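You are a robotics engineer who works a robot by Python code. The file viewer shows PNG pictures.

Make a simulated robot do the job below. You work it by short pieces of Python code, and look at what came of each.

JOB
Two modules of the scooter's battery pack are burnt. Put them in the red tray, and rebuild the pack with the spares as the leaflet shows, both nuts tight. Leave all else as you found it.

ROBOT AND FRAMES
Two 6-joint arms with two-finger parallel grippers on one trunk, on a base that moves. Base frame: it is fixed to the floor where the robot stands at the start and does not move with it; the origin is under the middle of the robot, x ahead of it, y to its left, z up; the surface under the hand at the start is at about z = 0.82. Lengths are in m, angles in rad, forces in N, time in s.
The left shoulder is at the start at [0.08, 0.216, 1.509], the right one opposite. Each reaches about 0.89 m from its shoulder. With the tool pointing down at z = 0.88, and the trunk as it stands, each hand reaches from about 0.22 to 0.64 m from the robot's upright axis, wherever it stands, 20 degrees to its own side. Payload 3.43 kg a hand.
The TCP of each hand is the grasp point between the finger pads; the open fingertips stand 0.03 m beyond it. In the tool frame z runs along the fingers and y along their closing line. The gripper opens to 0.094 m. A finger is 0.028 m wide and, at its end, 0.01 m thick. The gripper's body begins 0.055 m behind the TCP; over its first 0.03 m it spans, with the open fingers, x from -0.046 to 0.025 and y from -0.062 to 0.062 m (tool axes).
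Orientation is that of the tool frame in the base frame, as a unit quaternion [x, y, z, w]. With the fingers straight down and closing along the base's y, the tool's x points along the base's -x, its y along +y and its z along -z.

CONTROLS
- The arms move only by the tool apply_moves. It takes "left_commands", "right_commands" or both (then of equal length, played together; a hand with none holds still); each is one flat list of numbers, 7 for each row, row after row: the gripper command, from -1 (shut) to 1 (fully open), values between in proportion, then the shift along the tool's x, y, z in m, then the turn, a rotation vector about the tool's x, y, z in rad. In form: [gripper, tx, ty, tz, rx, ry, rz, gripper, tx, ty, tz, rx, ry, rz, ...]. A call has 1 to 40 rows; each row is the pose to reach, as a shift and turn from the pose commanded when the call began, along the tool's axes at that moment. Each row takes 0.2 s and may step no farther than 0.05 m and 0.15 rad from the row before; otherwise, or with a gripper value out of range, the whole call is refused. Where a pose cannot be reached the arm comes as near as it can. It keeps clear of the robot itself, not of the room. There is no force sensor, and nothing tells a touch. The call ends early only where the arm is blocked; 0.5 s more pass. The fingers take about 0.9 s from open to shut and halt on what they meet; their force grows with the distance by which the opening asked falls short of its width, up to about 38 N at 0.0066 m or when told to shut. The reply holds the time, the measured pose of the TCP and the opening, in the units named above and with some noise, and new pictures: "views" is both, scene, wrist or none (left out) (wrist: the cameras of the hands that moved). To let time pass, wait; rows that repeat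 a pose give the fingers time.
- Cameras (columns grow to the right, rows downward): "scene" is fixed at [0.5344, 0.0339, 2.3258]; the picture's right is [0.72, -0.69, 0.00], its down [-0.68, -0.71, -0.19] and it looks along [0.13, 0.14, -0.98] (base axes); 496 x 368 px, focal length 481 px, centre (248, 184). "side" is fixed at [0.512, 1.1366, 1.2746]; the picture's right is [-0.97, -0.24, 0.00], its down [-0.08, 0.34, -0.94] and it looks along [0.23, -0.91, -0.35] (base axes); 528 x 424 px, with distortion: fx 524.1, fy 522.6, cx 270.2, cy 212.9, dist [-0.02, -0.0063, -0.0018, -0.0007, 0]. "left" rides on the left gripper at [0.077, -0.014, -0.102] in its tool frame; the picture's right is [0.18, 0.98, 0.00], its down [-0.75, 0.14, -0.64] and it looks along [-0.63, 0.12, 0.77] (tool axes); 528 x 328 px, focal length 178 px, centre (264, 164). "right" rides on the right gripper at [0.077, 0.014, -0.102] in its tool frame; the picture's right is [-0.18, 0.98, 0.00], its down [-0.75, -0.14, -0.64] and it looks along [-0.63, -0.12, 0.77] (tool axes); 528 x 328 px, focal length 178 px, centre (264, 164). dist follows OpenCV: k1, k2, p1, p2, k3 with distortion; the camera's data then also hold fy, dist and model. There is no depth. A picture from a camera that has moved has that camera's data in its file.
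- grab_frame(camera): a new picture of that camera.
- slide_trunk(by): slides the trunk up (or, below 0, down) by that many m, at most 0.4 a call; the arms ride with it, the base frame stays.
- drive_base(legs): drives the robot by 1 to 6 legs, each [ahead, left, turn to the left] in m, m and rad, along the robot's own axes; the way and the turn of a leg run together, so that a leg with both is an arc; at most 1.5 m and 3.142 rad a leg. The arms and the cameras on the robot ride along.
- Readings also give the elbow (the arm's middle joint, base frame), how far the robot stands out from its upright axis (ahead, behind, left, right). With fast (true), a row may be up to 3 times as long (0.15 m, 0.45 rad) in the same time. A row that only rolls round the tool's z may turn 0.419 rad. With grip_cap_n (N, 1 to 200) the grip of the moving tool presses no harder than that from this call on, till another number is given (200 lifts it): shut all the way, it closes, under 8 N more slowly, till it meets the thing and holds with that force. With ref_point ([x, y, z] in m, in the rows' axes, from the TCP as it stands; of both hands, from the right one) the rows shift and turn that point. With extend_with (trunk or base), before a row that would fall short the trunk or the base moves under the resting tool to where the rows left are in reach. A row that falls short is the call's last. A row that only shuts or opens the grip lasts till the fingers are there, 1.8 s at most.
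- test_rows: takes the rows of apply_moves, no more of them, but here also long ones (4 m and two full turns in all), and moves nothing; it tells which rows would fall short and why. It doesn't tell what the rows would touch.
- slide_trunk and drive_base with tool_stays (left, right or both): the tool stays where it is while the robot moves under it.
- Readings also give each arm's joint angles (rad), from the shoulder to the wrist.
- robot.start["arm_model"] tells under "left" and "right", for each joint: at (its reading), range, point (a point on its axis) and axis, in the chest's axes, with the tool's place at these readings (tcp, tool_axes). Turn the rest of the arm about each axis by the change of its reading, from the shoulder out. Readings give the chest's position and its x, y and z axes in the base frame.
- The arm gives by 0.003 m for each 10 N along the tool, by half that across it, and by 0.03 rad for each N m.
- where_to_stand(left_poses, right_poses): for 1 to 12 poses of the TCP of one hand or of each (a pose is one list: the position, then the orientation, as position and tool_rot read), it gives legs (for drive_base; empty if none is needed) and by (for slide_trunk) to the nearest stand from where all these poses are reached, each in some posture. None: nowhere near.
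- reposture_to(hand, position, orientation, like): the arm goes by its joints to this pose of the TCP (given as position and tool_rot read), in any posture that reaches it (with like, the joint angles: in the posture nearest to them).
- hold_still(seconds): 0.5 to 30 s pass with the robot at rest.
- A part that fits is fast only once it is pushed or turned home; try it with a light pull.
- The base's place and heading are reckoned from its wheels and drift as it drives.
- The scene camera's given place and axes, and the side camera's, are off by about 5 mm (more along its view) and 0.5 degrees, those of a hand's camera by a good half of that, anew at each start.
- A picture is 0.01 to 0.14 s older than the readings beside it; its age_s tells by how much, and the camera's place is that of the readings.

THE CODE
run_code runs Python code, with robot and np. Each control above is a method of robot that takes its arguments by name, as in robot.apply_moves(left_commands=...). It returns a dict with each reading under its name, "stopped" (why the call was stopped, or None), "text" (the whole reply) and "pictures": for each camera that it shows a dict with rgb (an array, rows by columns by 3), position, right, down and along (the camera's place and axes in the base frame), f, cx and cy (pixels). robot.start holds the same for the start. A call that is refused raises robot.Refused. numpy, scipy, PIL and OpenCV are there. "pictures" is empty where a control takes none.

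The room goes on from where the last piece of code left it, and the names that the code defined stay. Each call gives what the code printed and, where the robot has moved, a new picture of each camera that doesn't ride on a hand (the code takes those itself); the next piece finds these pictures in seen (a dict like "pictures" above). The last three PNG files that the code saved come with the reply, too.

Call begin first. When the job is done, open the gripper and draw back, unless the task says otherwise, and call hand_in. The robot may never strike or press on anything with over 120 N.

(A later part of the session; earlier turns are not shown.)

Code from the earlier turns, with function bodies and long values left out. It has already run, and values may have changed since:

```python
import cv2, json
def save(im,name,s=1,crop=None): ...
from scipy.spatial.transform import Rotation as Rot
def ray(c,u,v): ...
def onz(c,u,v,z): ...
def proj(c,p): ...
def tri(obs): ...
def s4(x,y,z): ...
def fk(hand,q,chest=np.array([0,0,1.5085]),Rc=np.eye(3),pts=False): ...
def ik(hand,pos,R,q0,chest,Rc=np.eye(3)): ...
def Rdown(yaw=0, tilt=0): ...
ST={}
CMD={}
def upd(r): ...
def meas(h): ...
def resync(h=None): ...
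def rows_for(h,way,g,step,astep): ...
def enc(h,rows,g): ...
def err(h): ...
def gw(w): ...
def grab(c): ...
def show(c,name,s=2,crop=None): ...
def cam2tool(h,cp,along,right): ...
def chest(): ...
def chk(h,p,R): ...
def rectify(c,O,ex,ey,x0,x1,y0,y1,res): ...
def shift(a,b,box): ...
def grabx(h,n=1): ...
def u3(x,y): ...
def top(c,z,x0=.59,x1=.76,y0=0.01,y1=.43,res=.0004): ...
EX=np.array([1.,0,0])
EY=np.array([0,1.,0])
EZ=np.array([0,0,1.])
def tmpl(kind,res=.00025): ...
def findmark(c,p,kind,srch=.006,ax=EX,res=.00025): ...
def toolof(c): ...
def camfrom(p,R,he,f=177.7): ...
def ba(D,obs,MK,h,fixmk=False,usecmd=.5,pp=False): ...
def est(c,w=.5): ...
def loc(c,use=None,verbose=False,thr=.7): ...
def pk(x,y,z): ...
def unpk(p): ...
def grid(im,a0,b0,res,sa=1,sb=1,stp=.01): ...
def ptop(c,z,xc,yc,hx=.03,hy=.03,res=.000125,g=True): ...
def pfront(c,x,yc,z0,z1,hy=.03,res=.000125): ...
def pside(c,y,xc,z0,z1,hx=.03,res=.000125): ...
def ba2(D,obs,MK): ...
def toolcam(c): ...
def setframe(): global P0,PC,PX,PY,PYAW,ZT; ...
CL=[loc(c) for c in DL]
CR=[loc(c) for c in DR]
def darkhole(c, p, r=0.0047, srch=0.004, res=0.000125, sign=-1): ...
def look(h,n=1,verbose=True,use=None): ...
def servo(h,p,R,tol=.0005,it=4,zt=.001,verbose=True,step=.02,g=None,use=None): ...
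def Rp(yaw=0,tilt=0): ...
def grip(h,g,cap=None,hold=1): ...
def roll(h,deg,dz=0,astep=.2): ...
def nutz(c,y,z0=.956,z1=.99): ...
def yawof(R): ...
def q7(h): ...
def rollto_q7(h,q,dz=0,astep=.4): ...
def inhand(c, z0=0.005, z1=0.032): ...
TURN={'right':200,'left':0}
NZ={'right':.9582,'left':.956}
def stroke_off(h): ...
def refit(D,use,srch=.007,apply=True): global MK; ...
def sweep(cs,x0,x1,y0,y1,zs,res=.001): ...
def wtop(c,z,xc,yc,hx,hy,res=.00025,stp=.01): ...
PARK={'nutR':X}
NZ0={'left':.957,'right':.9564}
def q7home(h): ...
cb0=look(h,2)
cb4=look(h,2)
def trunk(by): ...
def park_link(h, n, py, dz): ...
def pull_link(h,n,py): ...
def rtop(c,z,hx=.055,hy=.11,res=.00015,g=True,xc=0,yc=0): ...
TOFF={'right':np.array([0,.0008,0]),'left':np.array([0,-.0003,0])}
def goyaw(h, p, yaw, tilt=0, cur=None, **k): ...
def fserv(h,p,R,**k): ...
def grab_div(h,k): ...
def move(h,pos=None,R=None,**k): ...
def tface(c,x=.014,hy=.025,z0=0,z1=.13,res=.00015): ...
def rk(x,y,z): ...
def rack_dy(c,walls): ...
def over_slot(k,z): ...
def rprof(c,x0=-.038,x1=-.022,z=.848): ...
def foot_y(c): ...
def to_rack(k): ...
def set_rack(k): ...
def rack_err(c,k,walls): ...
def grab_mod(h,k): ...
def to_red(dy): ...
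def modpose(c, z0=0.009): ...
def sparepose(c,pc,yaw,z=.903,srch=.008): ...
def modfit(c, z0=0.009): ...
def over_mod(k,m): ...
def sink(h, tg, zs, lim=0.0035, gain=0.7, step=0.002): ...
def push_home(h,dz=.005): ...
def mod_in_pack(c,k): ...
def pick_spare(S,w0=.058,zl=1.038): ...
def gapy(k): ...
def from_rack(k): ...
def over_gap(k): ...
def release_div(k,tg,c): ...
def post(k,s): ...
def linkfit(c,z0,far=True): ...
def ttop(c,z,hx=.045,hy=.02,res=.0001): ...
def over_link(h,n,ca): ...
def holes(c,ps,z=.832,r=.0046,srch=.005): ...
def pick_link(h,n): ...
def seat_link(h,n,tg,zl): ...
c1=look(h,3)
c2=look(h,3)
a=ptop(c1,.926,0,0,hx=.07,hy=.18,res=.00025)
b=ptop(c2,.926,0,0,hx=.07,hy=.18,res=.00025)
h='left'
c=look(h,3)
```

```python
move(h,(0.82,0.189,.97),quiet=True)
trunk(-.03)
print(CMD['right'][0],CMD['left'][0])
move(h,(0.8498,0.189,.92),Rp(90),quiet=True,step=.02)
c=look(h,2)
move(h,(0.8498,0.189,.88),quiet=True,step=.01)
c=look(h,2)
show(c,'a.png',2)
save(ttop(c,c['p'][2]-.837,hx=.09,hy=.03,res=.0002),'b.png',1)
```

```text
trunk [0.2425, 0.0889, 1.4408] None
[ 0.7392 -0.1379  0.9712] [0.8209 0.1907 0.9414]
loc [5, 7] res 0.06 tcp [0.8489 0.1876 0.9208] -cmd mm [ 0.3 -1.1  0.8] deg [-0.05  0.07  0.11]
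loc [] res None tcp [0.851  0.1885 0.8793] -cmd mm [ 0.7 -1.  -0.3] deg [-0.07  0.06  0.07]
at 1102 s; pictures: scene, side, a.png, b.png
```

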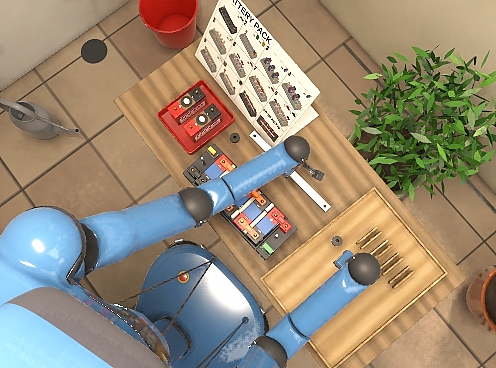

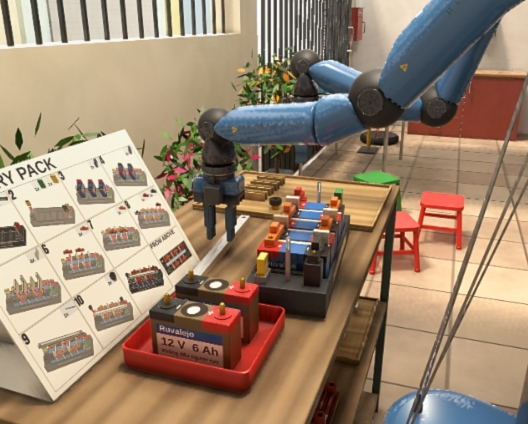

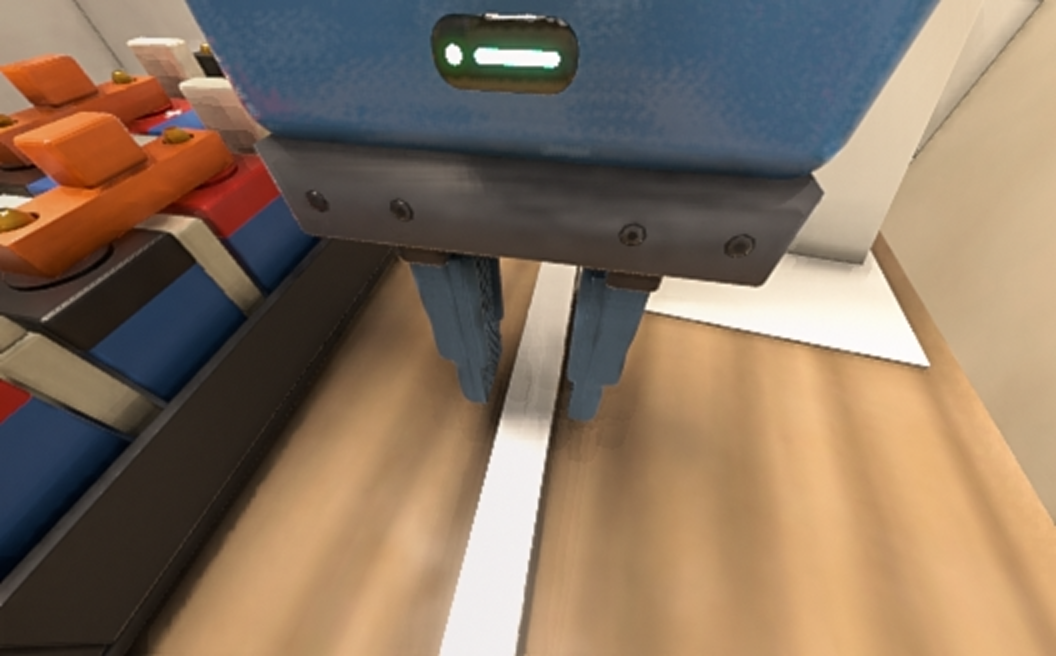

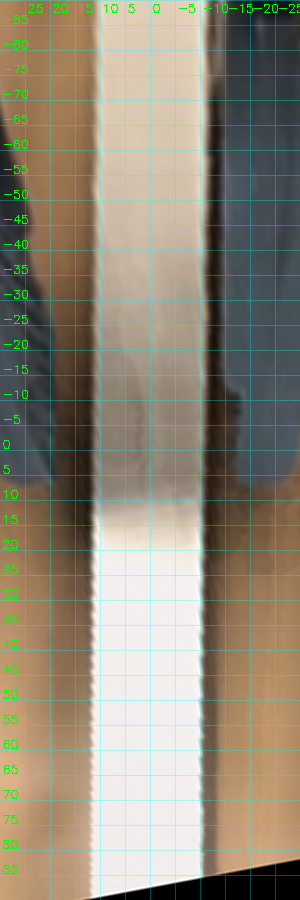

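```python
def baredges(c,zt,xs=(.02,.035,.05,.06)):
    cc=toolcam(c);res=.0001;out=[]
    for x in xs:
        im=rectify(cc,np.array([x,0,zt]),EY,EX,-.018,.018,-.004,.004,res).astype(np.float32).min(2)
        pr=cv2.GaussianBlur(im.mean(0)[None],(0,0),2)[0];g=np.gradient(pr);ys=-.018+np.arange(len(pr))*res
        i=np.argmax(np.where(np.abs(ys+.011)<.004,g,-9));j=np.argmin(np.where(np.abs(ys-.011)<.004,g,9))
        out.append((x,(ys[i]+ys[j])/2,ys[j]-ys[i]))
    o=np.array(out);k=np.polyfit(o[:,0],o[:,1],1)
    return np.round(o*1e3,2).tolist(),'slope deg',round(np.degrees(k[0]),2),'y0',round(k[1]*1e3,2)
print('cb0',baredges(cb0,.0155));print('cb4',baredges(cb4,.0155))
move(h,(0.8498,0.189,.86),quiet=True,step=.006)
move(h,(0.8498,0.189,.8522),quiet=True,step=.003)
cbo=look(h,3);print(baredges(cbo,cbo['p'][2]-.837))
grip(h,-1,cap=4);w=grip(h,-1,cap=35);print(w)
cbg=look(h,3);print(baredges(cbg,cbg['p'][2]-.837))
assert .019<w<.024
move(h,d=EZ*.015,step=.004,quiet=True)
move(h,(0.845,0.189,.93),step=.012,quiet=True)
c=look(h,3);print(baredges(c,.0152))
show(c,'a.png',2)
```

```text
cb0 ([[20.0, -0.25, 21.9], [35.0, -0.2, 21.6], [50.0, -0.2, 21.8], [60.0, -0.15, 21.9]], 'slope deg', np.float64(0.12), 'y0', np.float64(-0.29))
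cb4 ([[20.0, -0.2, 21.8], [35.0, -0.1, 21.8], [50.0, -0.05, 21.9], [60.0, -0.05, 21.9]], 'slope deg', np.float64(0.22), 'y0', np.float64(-0.26))
loc [] res None tcp [0.8501 0.1885 0.8518] -cmd mm [ 0.3 -0.5 -0.4] deg [-0.06  0.05  0.08]
([[20.0, -0.35, 21.9], [35.0, -0.3, 21.8], [50.0, -0.2, 21.8], [60.0, -0.15, 21.9]], 'slope deg', np.float64(0.3), 'y0', np.float64(-0.46))
0.0215
loc [] res None tcp [0.8503 0.1885 0.852 ] -cmd mm [ 0.5 -0.5 -0.2] deg [-0.04  0.09  0.04]
([[20.0, -0.15, 21.7], [35.0, -0.1, 21.8], [50.0, 0.0, 21.8], [60.0, 0.0, 21.8]], 'slope deg', np.float64(0.24), 'y0', np.float64(-0.23))
loc [5, 7] res 0.05 tcp [0.8444 0.1894 0.9304] -cmd mm [-0.4 -0.2  0.7] deg [-0.01  0.15  0.08]
([[20.0, -0.1, 21.6], [35.0, 0.0, 21.8], [50.0, 0.0, 21.8], [60.0, 0.05, 21.9]], 'slope deg', np.float64(0.19), 'y0', np.float64(-0.15))
at 1109 s; pictures: scene, side, a.png
```

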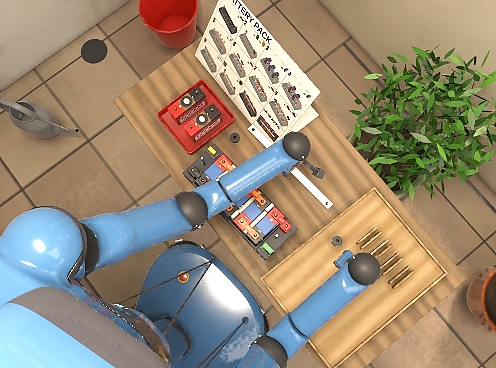

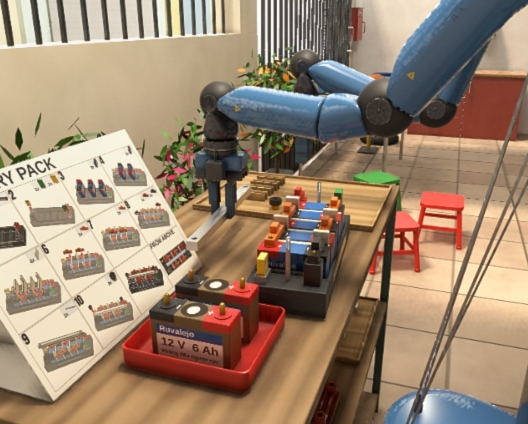

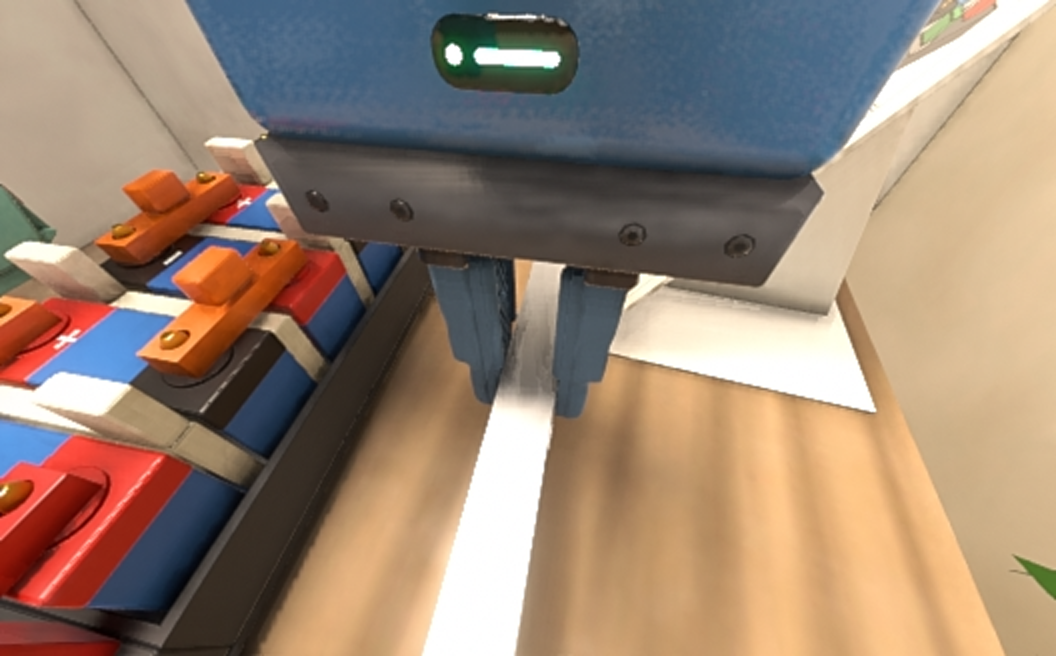

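```python
trunk(.055)
print(CMD['left'][0],CMD['right'][0])
move('left',(0.835,0.195,1.0),Rp(90),quiet=True,step=.012)
move('right',pk(-.035,-.235,1.0),Rp(20),g=gw(.094),quiet=True,step=.03)
cr0=look('right',3);show(cr0,'a.png',2)
move('left',pk(0,0,1.0),quiet=True,step=.012)
c=look('left',3);show(c,'b.png',2)
cr=look('right',3);show(cr,'c.png',2)
```

```text
trunk [0.2426, 0.0892, 1.4941] None
[0.844  0.1899 0.9851] [ 0.7396 -0.1382  1.0249]
loc [2, 4] res 0.1 tcp [ 0.6308 -0.0084  0.9995] -cmd mm [ 0.   0.5 -1.3] deg [-0.11 -0.06  0.03]
loc [4, 6] res 0.08 tcp [0.6647 0.2249 1.0022] -cmd mm [-0.9 -1.   2.3] deg [-0.02  0.13  0.12]
loc [2, 4] res 0.11 tcp [ 0.6309 -0.0078  0.9999] -cmd mm [ 0.1  1.1 -1. ] deg [-0.07 -0.05 -0.  ]
at 1117 s; pictures: scene, side, a.png, b.png, c.png
```

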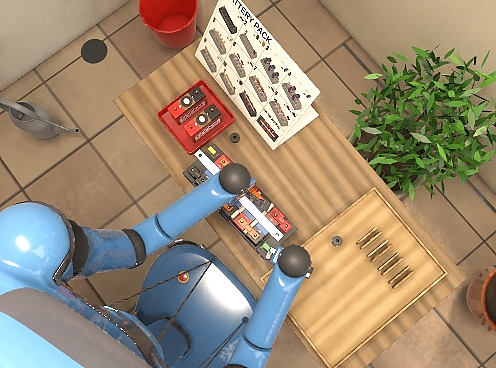

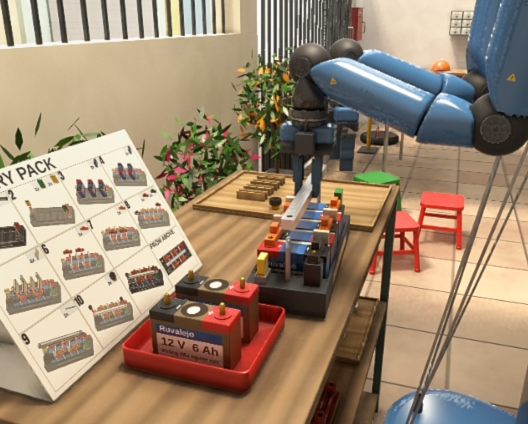

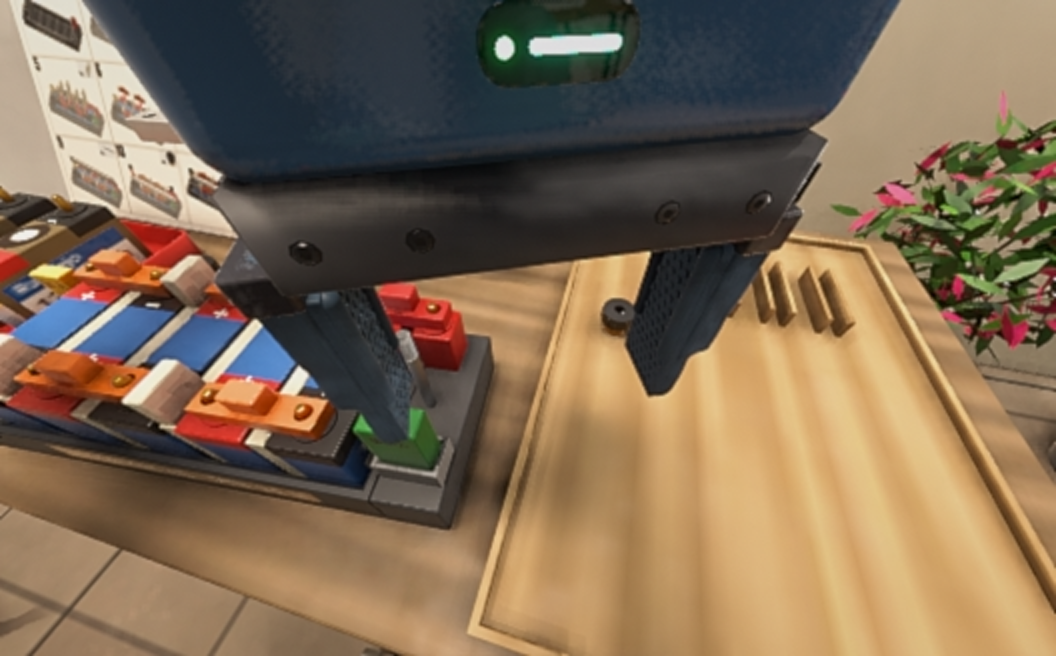

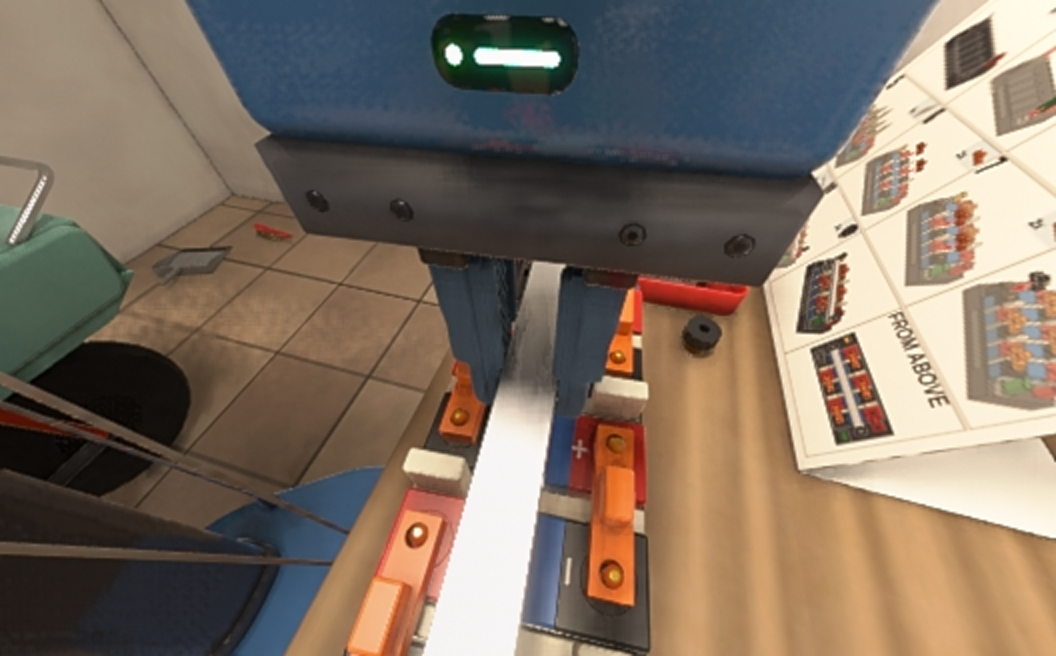

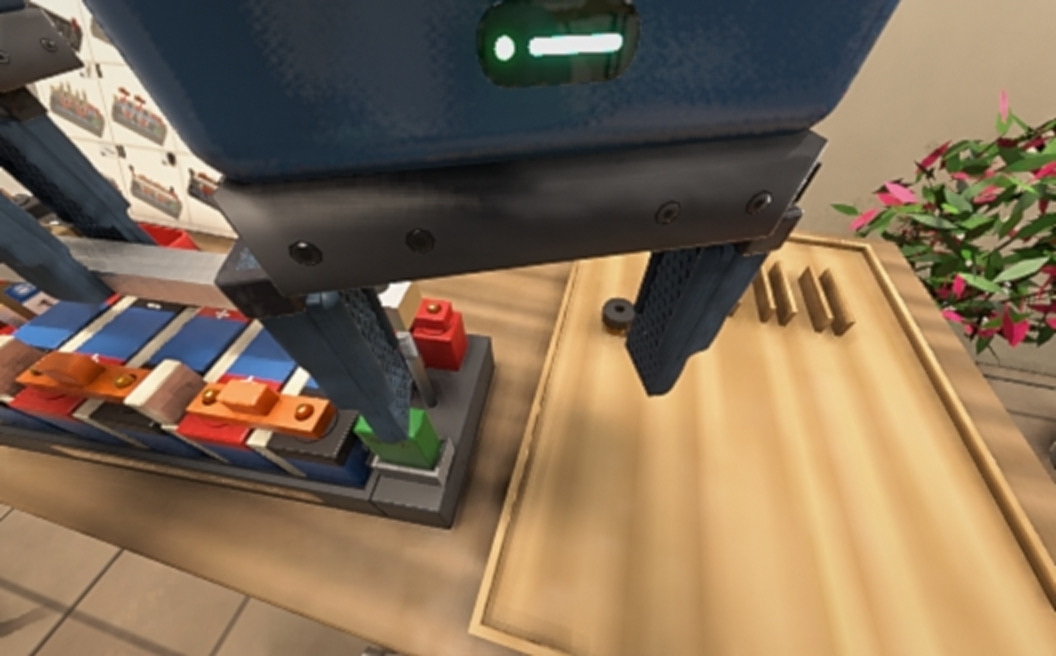

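```python
move('right',pk(-.025,-.195,1.01),Rp(35),quiet=True,step=.02)
c=servo('left',pk(0,0,.985),Rp(90),it=3,step=.005)
cr=look('right',3);show(cr,'a.png',3,(0,0,528,220))
zb=c['p'][2]-.0152
X,s=darkhole(cr,pk(0,-.158,zb),r=.0048,srch=.004);print(unpk(X),s,unpk(c['p']))
save(ptop(cr,zb,0,-.15,hx=.03,hy=.04),'b.png',1)
sd=grab('side');save(sd['rgb'][120:330,220:380].copy(),'c.png',5)
```

```text
servo 2 marks, err mm [ 0.9 -1.2  0.2] deg [-0.    0.1   0.06]
  servo 1 marks, err mm [-0.5  0.3 -0.8] deg [-0.    0.07  0.08]
loc [] res None tcp [0.6402 0.0298 1.0086] -cmd mm [-0.2 -0.5 -1. ] deg [-0.05 -0.1  -0.03]
[ 0.0006 -0.1572  0.969 ] 0.9900925 [-0.0005  0.0003  0.9842]
at 1119 s; pictures: scene, side, a.png, b.png, c.png
```

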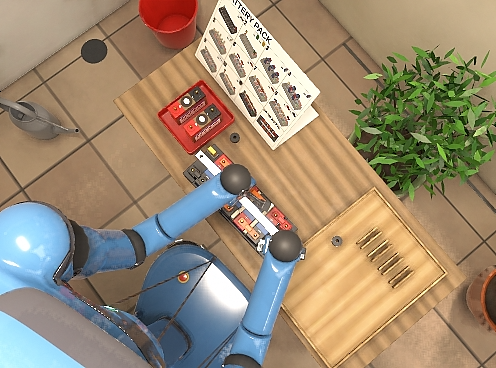

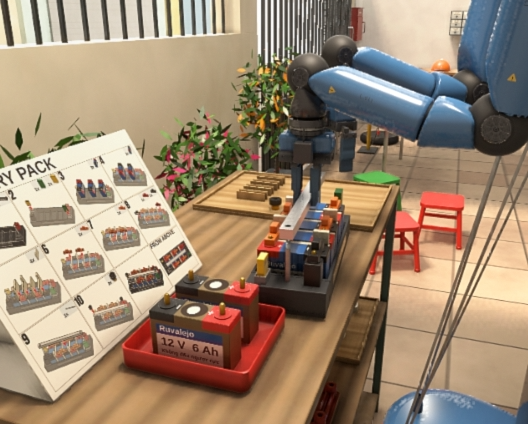

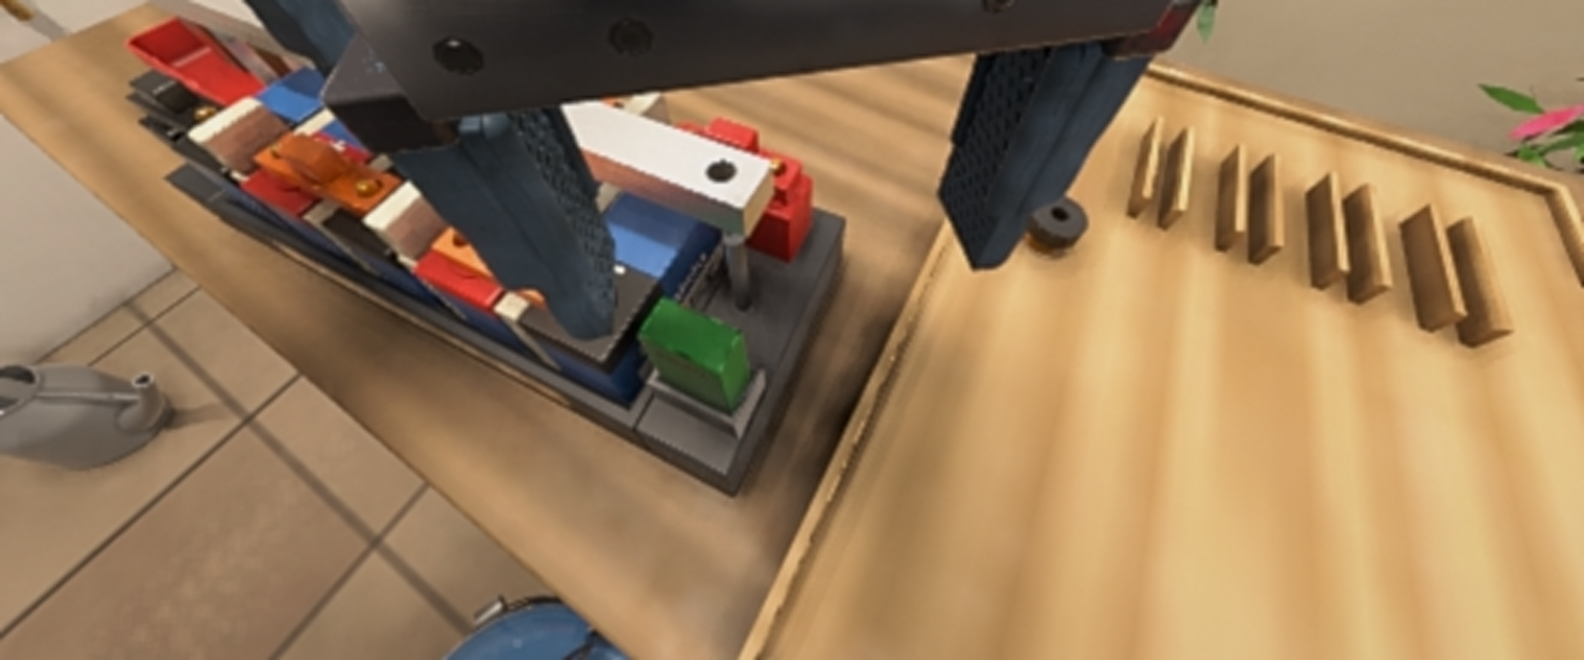

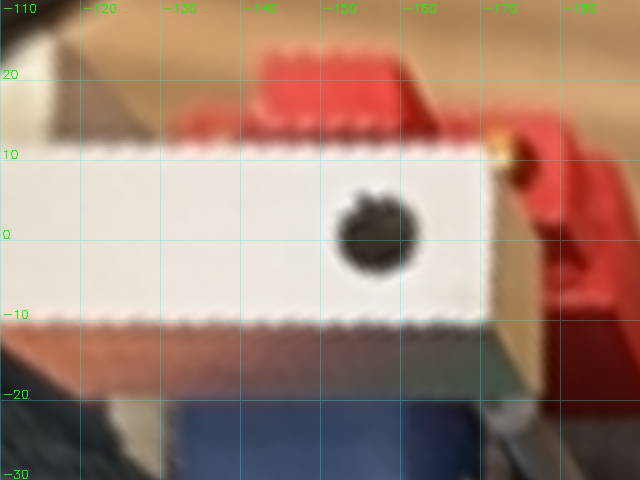

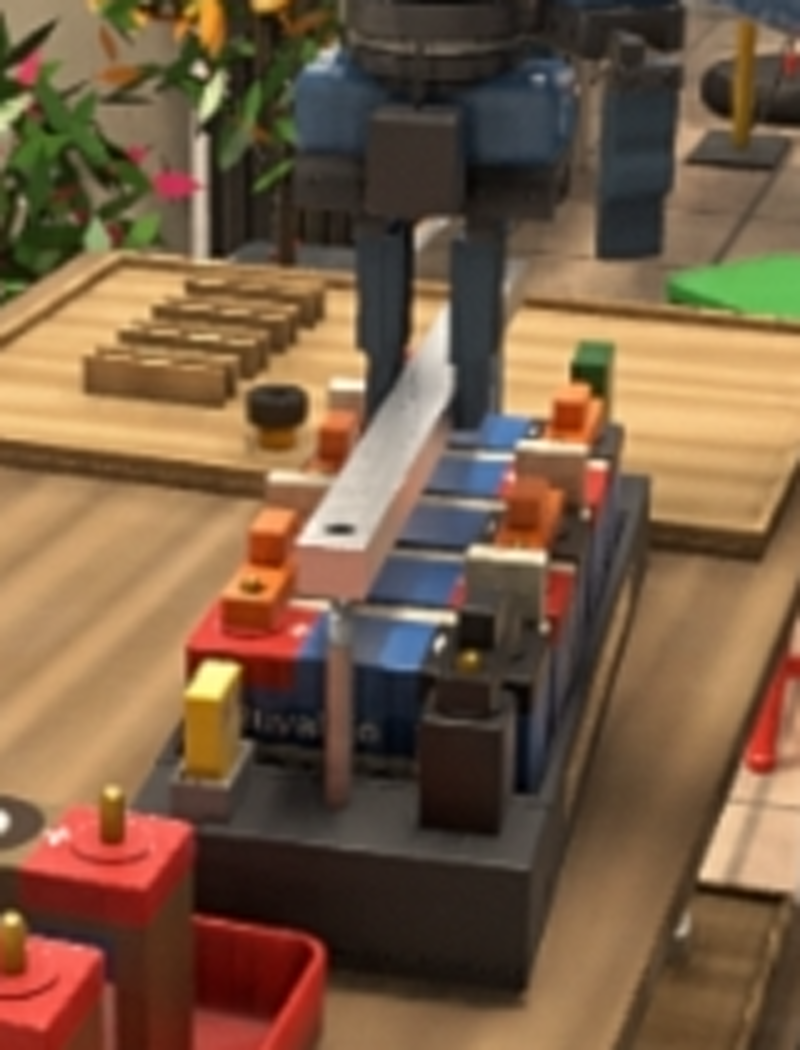

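```python
def vplane(c,P,z0,z1,hw=.02,res=.000125):
    d=P-c['position'];d[2]=0;d/=np.linalg.norm(d);u=np.cross(d,EZ)
    im=rectify(c,np.array([P[0],P[1],z1])-u*hw,u,-EZ,0,2*hw-1e-9,0,z1-z0-1e-9,res)
    return grid(im,-hw,z1,res,1,-1)
def sidecrop():
    a=np.mean([grab('side')['rgb'] for i in range(3)],0).astype(np.uint8)
    return cv2.resize(a[215:275,268:308],None,fx=8,fy=8,interpolation=cv2.INTER_CUBIC)
def barstate():
    c=look('left',2,verbose=False);cr=look('right',2,verbose=False)
    zb=c['p'][2]-.0152
    X,s=darkhole(cr,pk(0,-.158,zb),r=.0048,srch=.004)
    print('tcp',np.round(unpk(c['p'])*1e3,1),c['n'],'deg',np.round(np.degrees(Rot.from_matrix(c['R']@Rp(90).T).as_rotvec()),2),'Rhole',np.round(unpk(X)*1e3,1),round(float(s),2),cr['n'],'edges',baredges(c,.0152)[0][-1])
    return c,cr,np.hstack([vplane(cr,pk(0,-.1577,0),.91,.97),sidecrop()])
c,cr,i0=barstate()
move('left',d=(0,0,-.0035),step=.001,quiet=True,nb=True)
c,cr,i1=barstate()
save(np.hstack([i0,i1]),'a.png',1)
```

```text
tcp [ -0.5   0.3 984.2] 1 deg [-0.    0.07  0.08] Rhole [   0.6 -157.2  969. ] 0.99 0 edges [60.0, -0.05, 21.7]
tcp [ -0.8  -0.3 981.1] 1 deg [0.   0.08 0.07] Rhole [   0.4 -158.1  965.9] 0.99 0 edges [60.0, -0.1, 21.6]
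at 1120 s; pictures: scene, side, a.png
```

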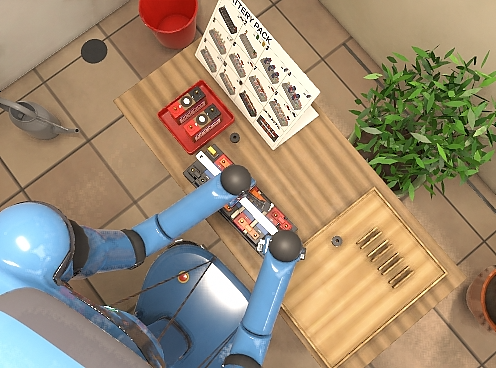

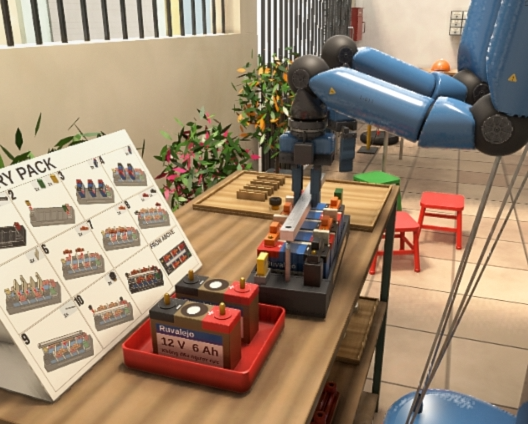

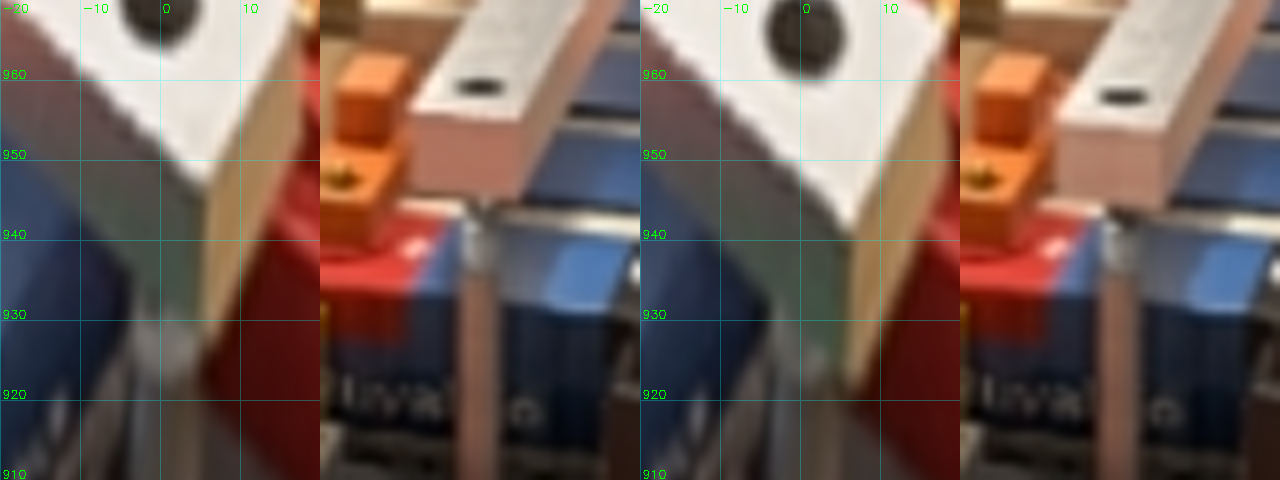

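```python
move('left',d=(0.0003,0,-.0035),step=.001,quiet=True,nb=True)
c,cr,i0=barstate()
move('left',d=(0,0,-.0035),step=.001,quiet=True,nb=True)
c,cr,i1=barstate()
save(np.hstack([i0,i1]),'a.png',1)
```

```text
tcp [  0.6   0.1 977.9] 1 deg [-0.03  0.14  0.1 ] Rhole [   2.1 -157.5  962.7] 0.99 0 edges [60.0, -0.05, 21.7]
tcp [  0.1   0.1 974.2] 1 deg [-0.02  0.13  0.04] Rhole [   1.  -156.9  959. ] 0.99 0 edges [60.0, -0.05, 21.7]
at 1123 s; pictures: scene, side, a.png
```

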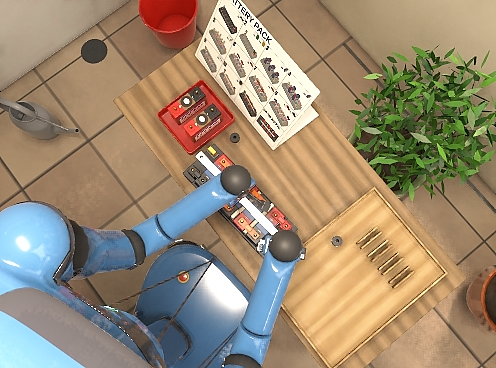

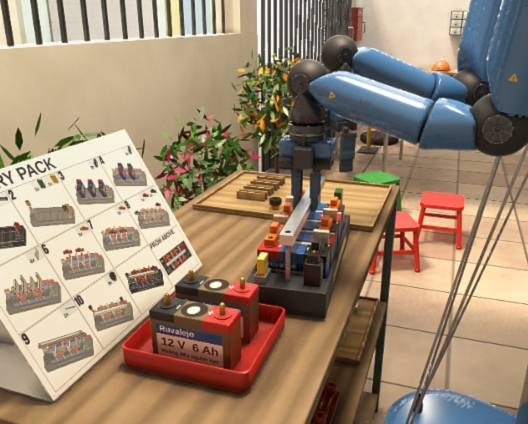

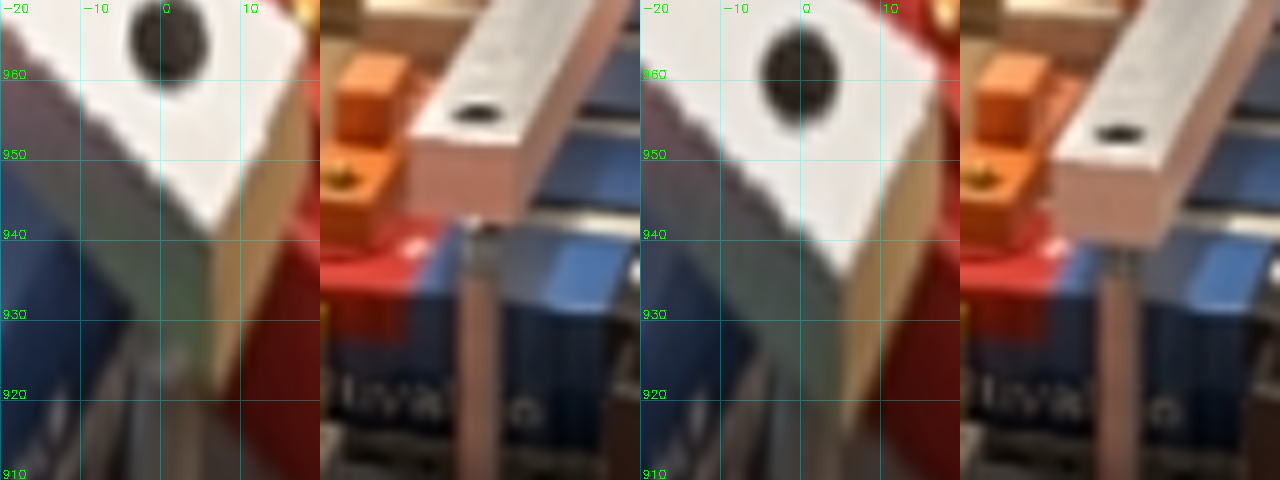

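```python
move('left',d=(0,0,-.004),step=.001,quiet=True,nb=True)
c,cr,i0=barstate()
move('left',d=(0,0,-.005),step=.001,quiet=True,nb=True)
c,cr,i1=barstate()
save(np.hstack([i0,i1]),'a.png',1)
```

```text
tcp [ -0.1   0.8 970.5] 1 deg [0.01 0.15 0.03] Rhole [   1.1 -157.   955.3] 0.99 0 edges [60.0, 0.0, 21.8]
tcp [  0.8   0.1 965.7] 0 deg [-0.06  0.08 -0.01] Rhole [   1.5 -156.9  950.5] 0.93 0 edges [60.0, -0.05, 21.7]
at 1126 s; pictures: scene, side, a.png
```

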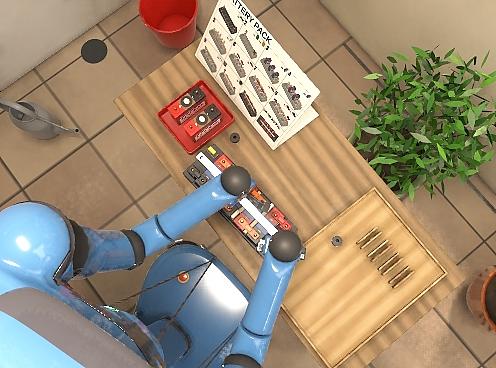

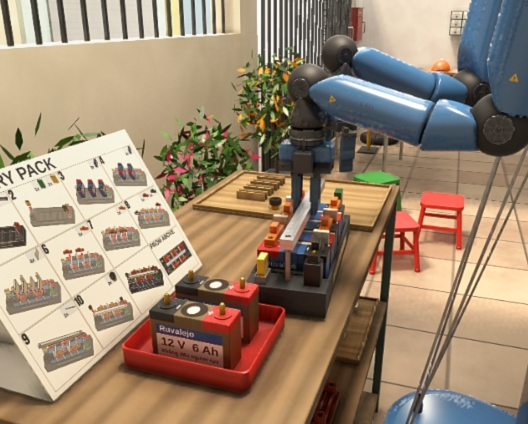

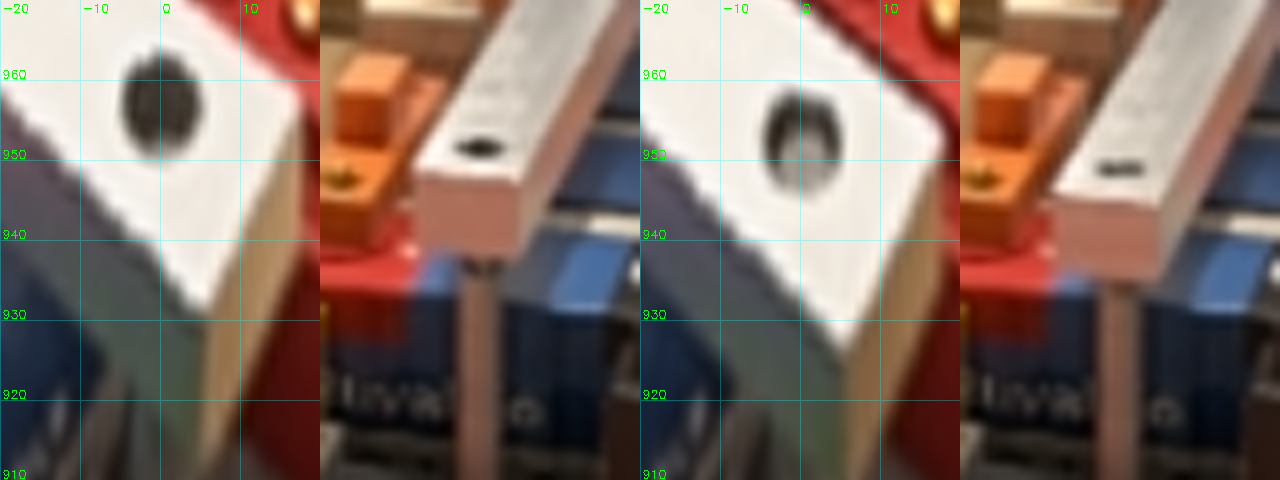

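```python
move('left',d=(0,0,-.011),step=.002,quiet=True,nb=True)
c,cr,i0=barstate()
assert c['p'][2]<.957
move('left',d=(0,0,-.0105),step=.0015,quiet=True,nb=True)
c,cr,i1=barstate()
A=push_home('left',.004)
c,cr,i2=barstate()
save(np.hstack([i1,i2]),'a.png',1)
show(c,'b.png',2)
```

```text
tcp [  0.6   0.4 953.5] 1 deg [-0.01  0.11  0.08] Rhole [   1.2 -157.1  938.3] 0.86 0 edges [60.0, -0.05, 21.7]
tcp [  0.1  -0.1 943.5] 1 deg [-0.    0.1   0.01] Rhole [   0.7 -157.4  928.3] 0.82 0 edges [60.0, 0.0, 21.6]
push z 0.9435 0.9416 0.9441 n 1 1 1
tcp [  0.5  -0.3 944.1] 1 deg [-0.01  0.12  0.01] Rhole [   1.2 -157.5  928.9] 0.82 0 edges [60.0, -0.05, 21.7]
at 1131 s; pictures: scene, side, a.png, b.png
```

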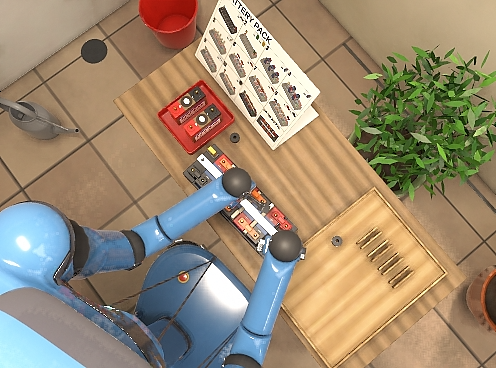

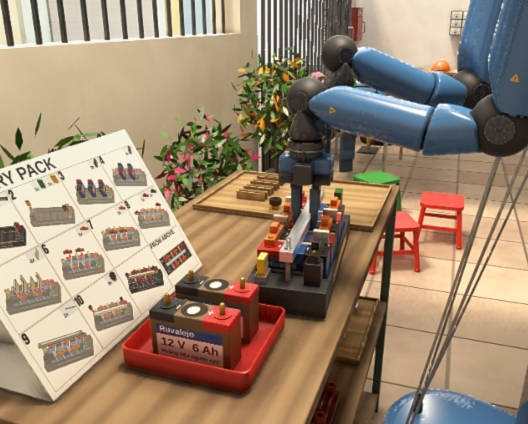

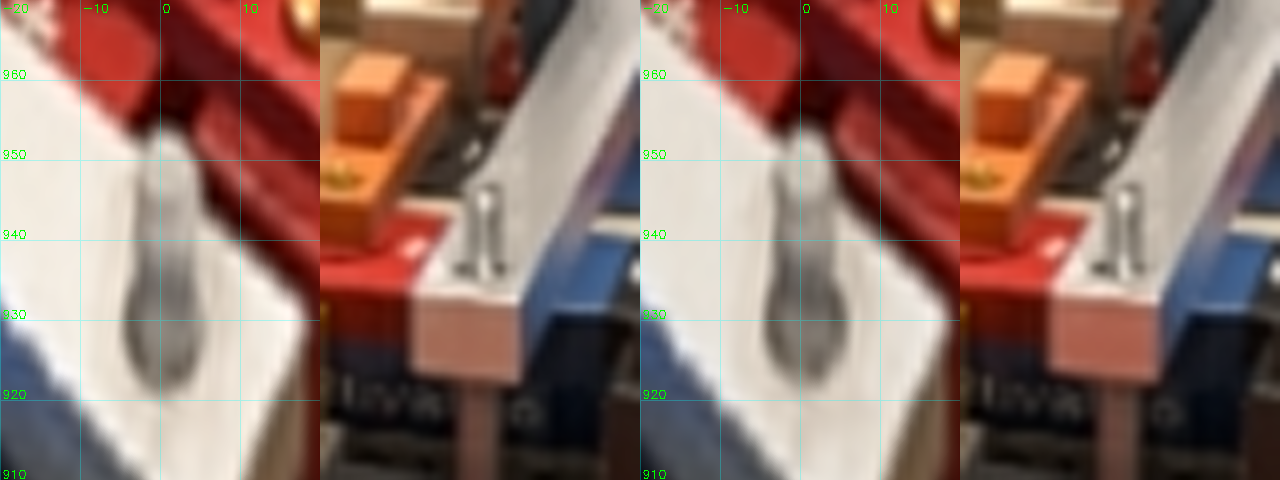

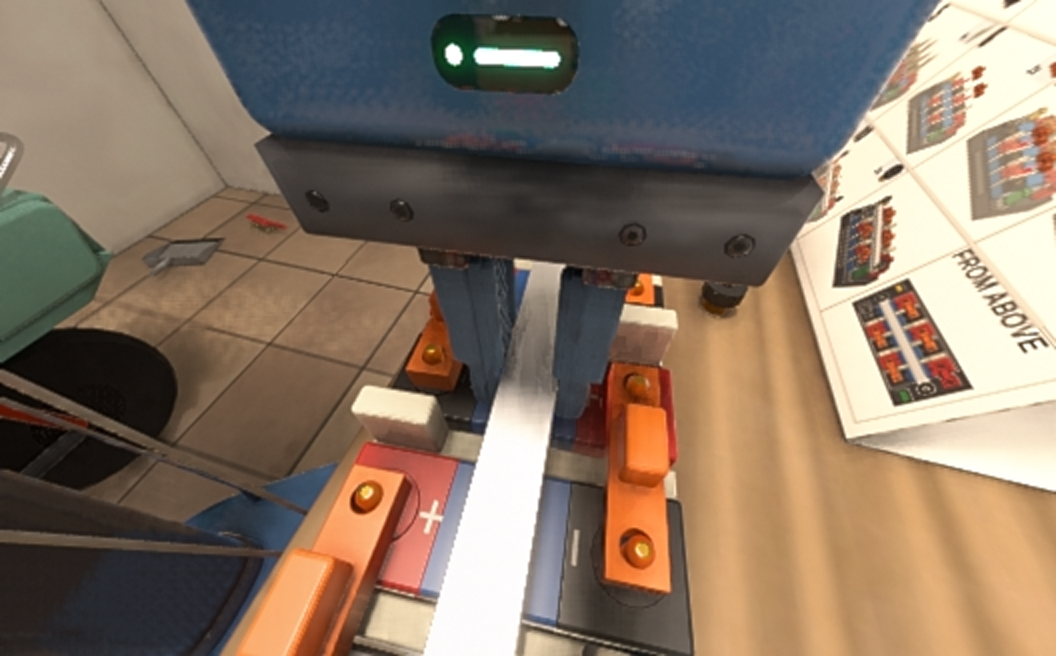

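```python
grip('left',gw(.030))
move('left',d=EZ*.02,step=.005,quiet=True)
move('left',pk(0,0,1.0),step=.012,quiet=True)
cr=look('right',2,verbose=False);save(np.hstack([vplane(cr,pk(0,-.1577,0),.91,.97),sidecrop()]),'a.png',1)
goyaw('left',(0.76,0.386,1.0),0,g=gw(.042),quiet=True)
move('right',(0.76,-0.07,1.0),Rp(0),g=gw(.042),quiet=True,step=.03)
cl=look('left',2);cr=look('right',2)
print(darkhole(cl,PARK['nutL'],srch=.008),darkhole(cr,PARK['nutR'],srch=.008))
show(cl,'b.png',2);show(cr,'c.png',2)
print(ST['chest position'],NZ0,NZ,TURN)
```

```text
loc [0] res 0.01 tcp [0.7605 0.3849 1.0007] -cmd mm [ 0.1 -0.8  0.3] deg [-0.05  0.07  0.02]
loc [] res None tcp [ 0.7592 -0.0706  0.9998] -cmd mm [-0.3 -0.4 -0.3] deg [-0.05 -0.14 -0.04]
(array([0.7993, 0.3853, 0.848 ]), np.float32(0.96971744)) (array([ 0.7966, -0.0701,  0.854 ]), np.float32(0.9385569))
[0.2438, 0.0886, 1.4935] {'left': 0.957, 'right': 0.9564} {'right': np.float64(0.960765590324919), 'left': np.float64(0.9624749172424848)} {'right': np.float64(1530.579887632311), 'left': np.float64(1662.4370425720833)}
at 1139 s; pictures: scene, side, a.png, b.png, c.png
```

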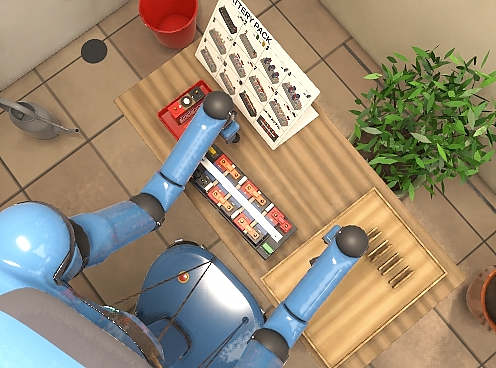

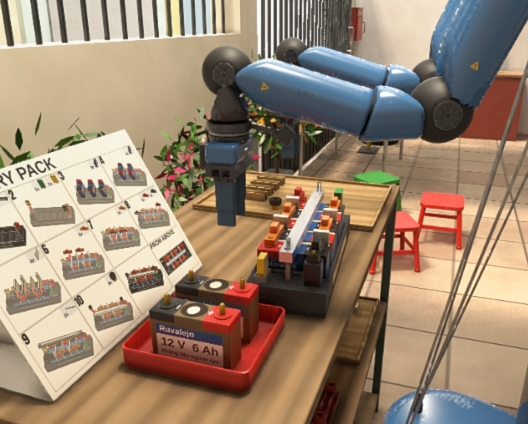

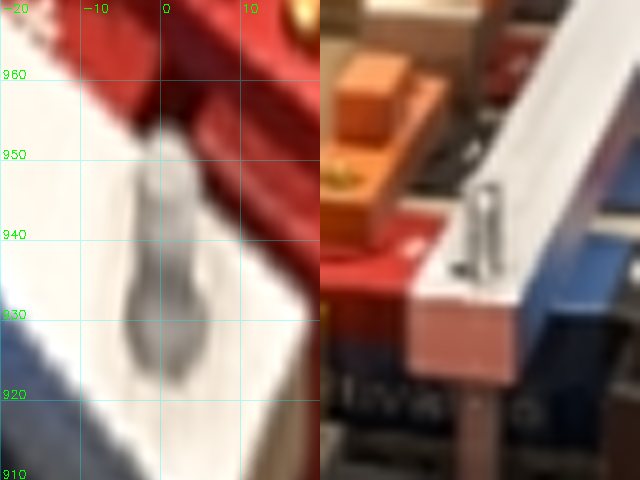

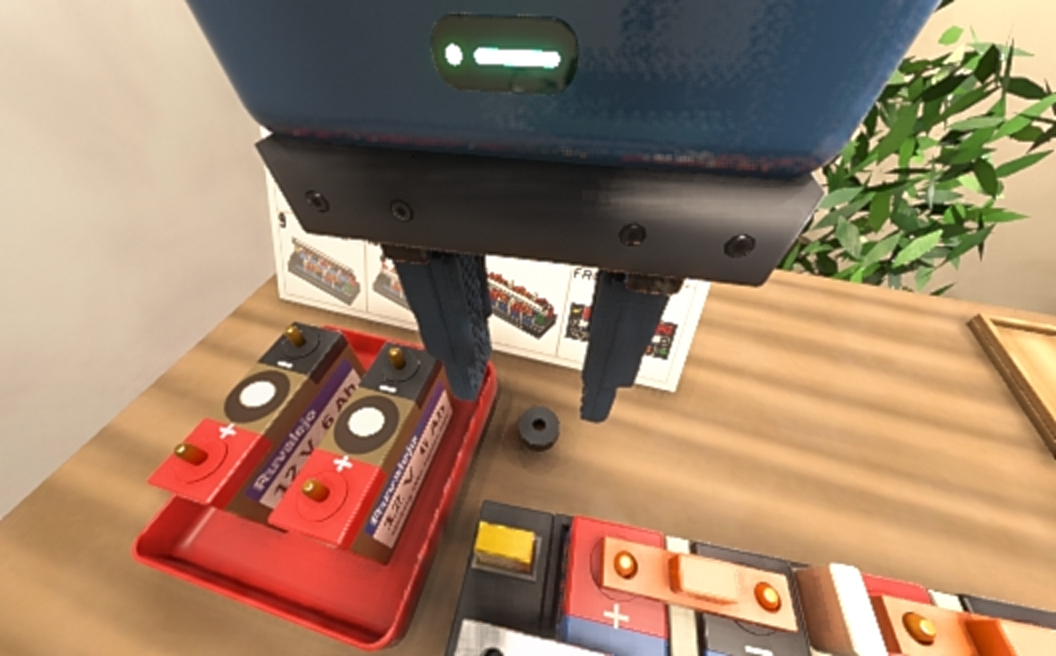

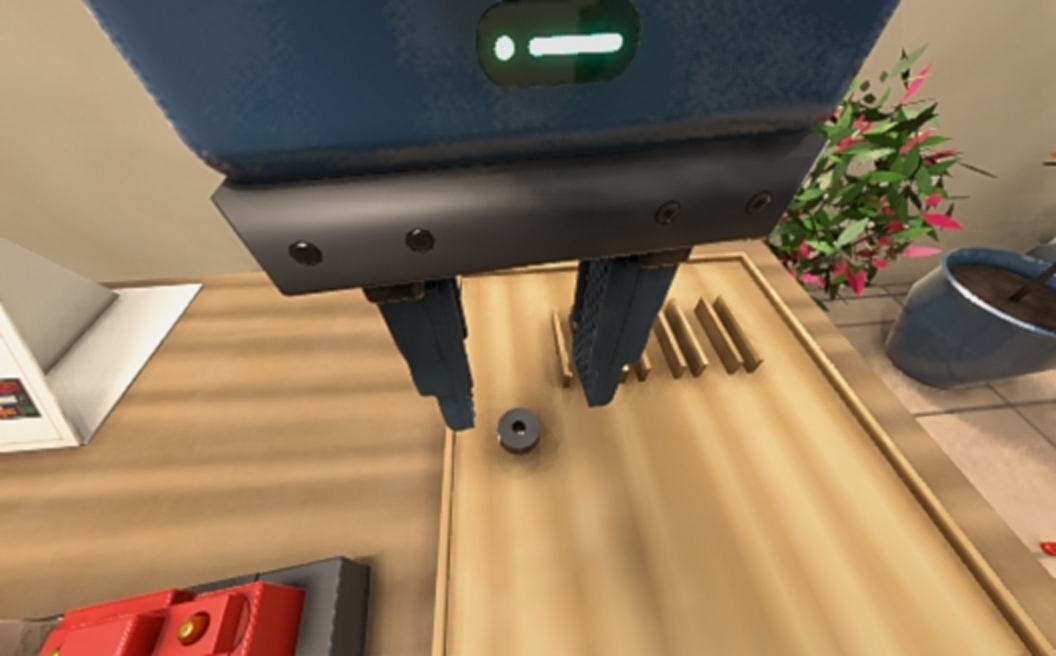

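```python
h='right'
print(chk(h,(0.7966,-0.070,0.869),Rp(0)),chk('left',(0.7993,0.3853,0.863),Rp(-90)),TOFF)
def nut_centre(h,ztop,zts=(.05,.0155,.0155)):
    for zt in zts:
        c=look(h,2,verbose=False);cc=toolcam(c);z=c['p'][2]-ztop
        X,s=darkhole(cc,np.array([0,0,z]),srch=.006);print('hole',np.round(X*1e3,1),round(float(s),2))
        e=X-np.array([0,0,zt])-TOFF[h];assert np.abs(e[:2]).max()<.0055 and s>.75
        move(h,d=c['R']@e,step=.007,quiet=True)
    c=look(h,2,verbose=False);X,s=darkhole(toolcam(c),np.array([0,0,c['p'][2]-ztop]),srch=.004);print('hole',np.round(X*1e3,1),round(float(s),2))
    return c
move(h,(0.7966,-0.070,.93),quiet=True,step=.02)
c=nut_centre(h,.854)
show(c,'a.png',3,(0,0,528,220));save(ttop(c,.0155,hx=.025,hy=.025),'b.png',1)
```

```text
(array([-0.12,  0.39,  0.  ,  0.98,  0.  , -1.37,  0.13]), np.float64(0.0)) (array([ 0.17,  0.42,  0.  ,  0.91,  0.  , -1.33, -1.75]), np.float64(0.0)) {'right': array([0.    , 0.0008, 0.    ]), 'left': array([ 0.    , -0.0003,  0.    ])}
hole [ 2.   0.  75.6] 0.96
hole [-0.5  1.2 50. ] 0.97
hole [-0.4  2.  15.5] 0.97
hole [ 0.6  1.4 16.2] 0.96
at 1143 s; pictures: scene, side, a.png, b.png
```

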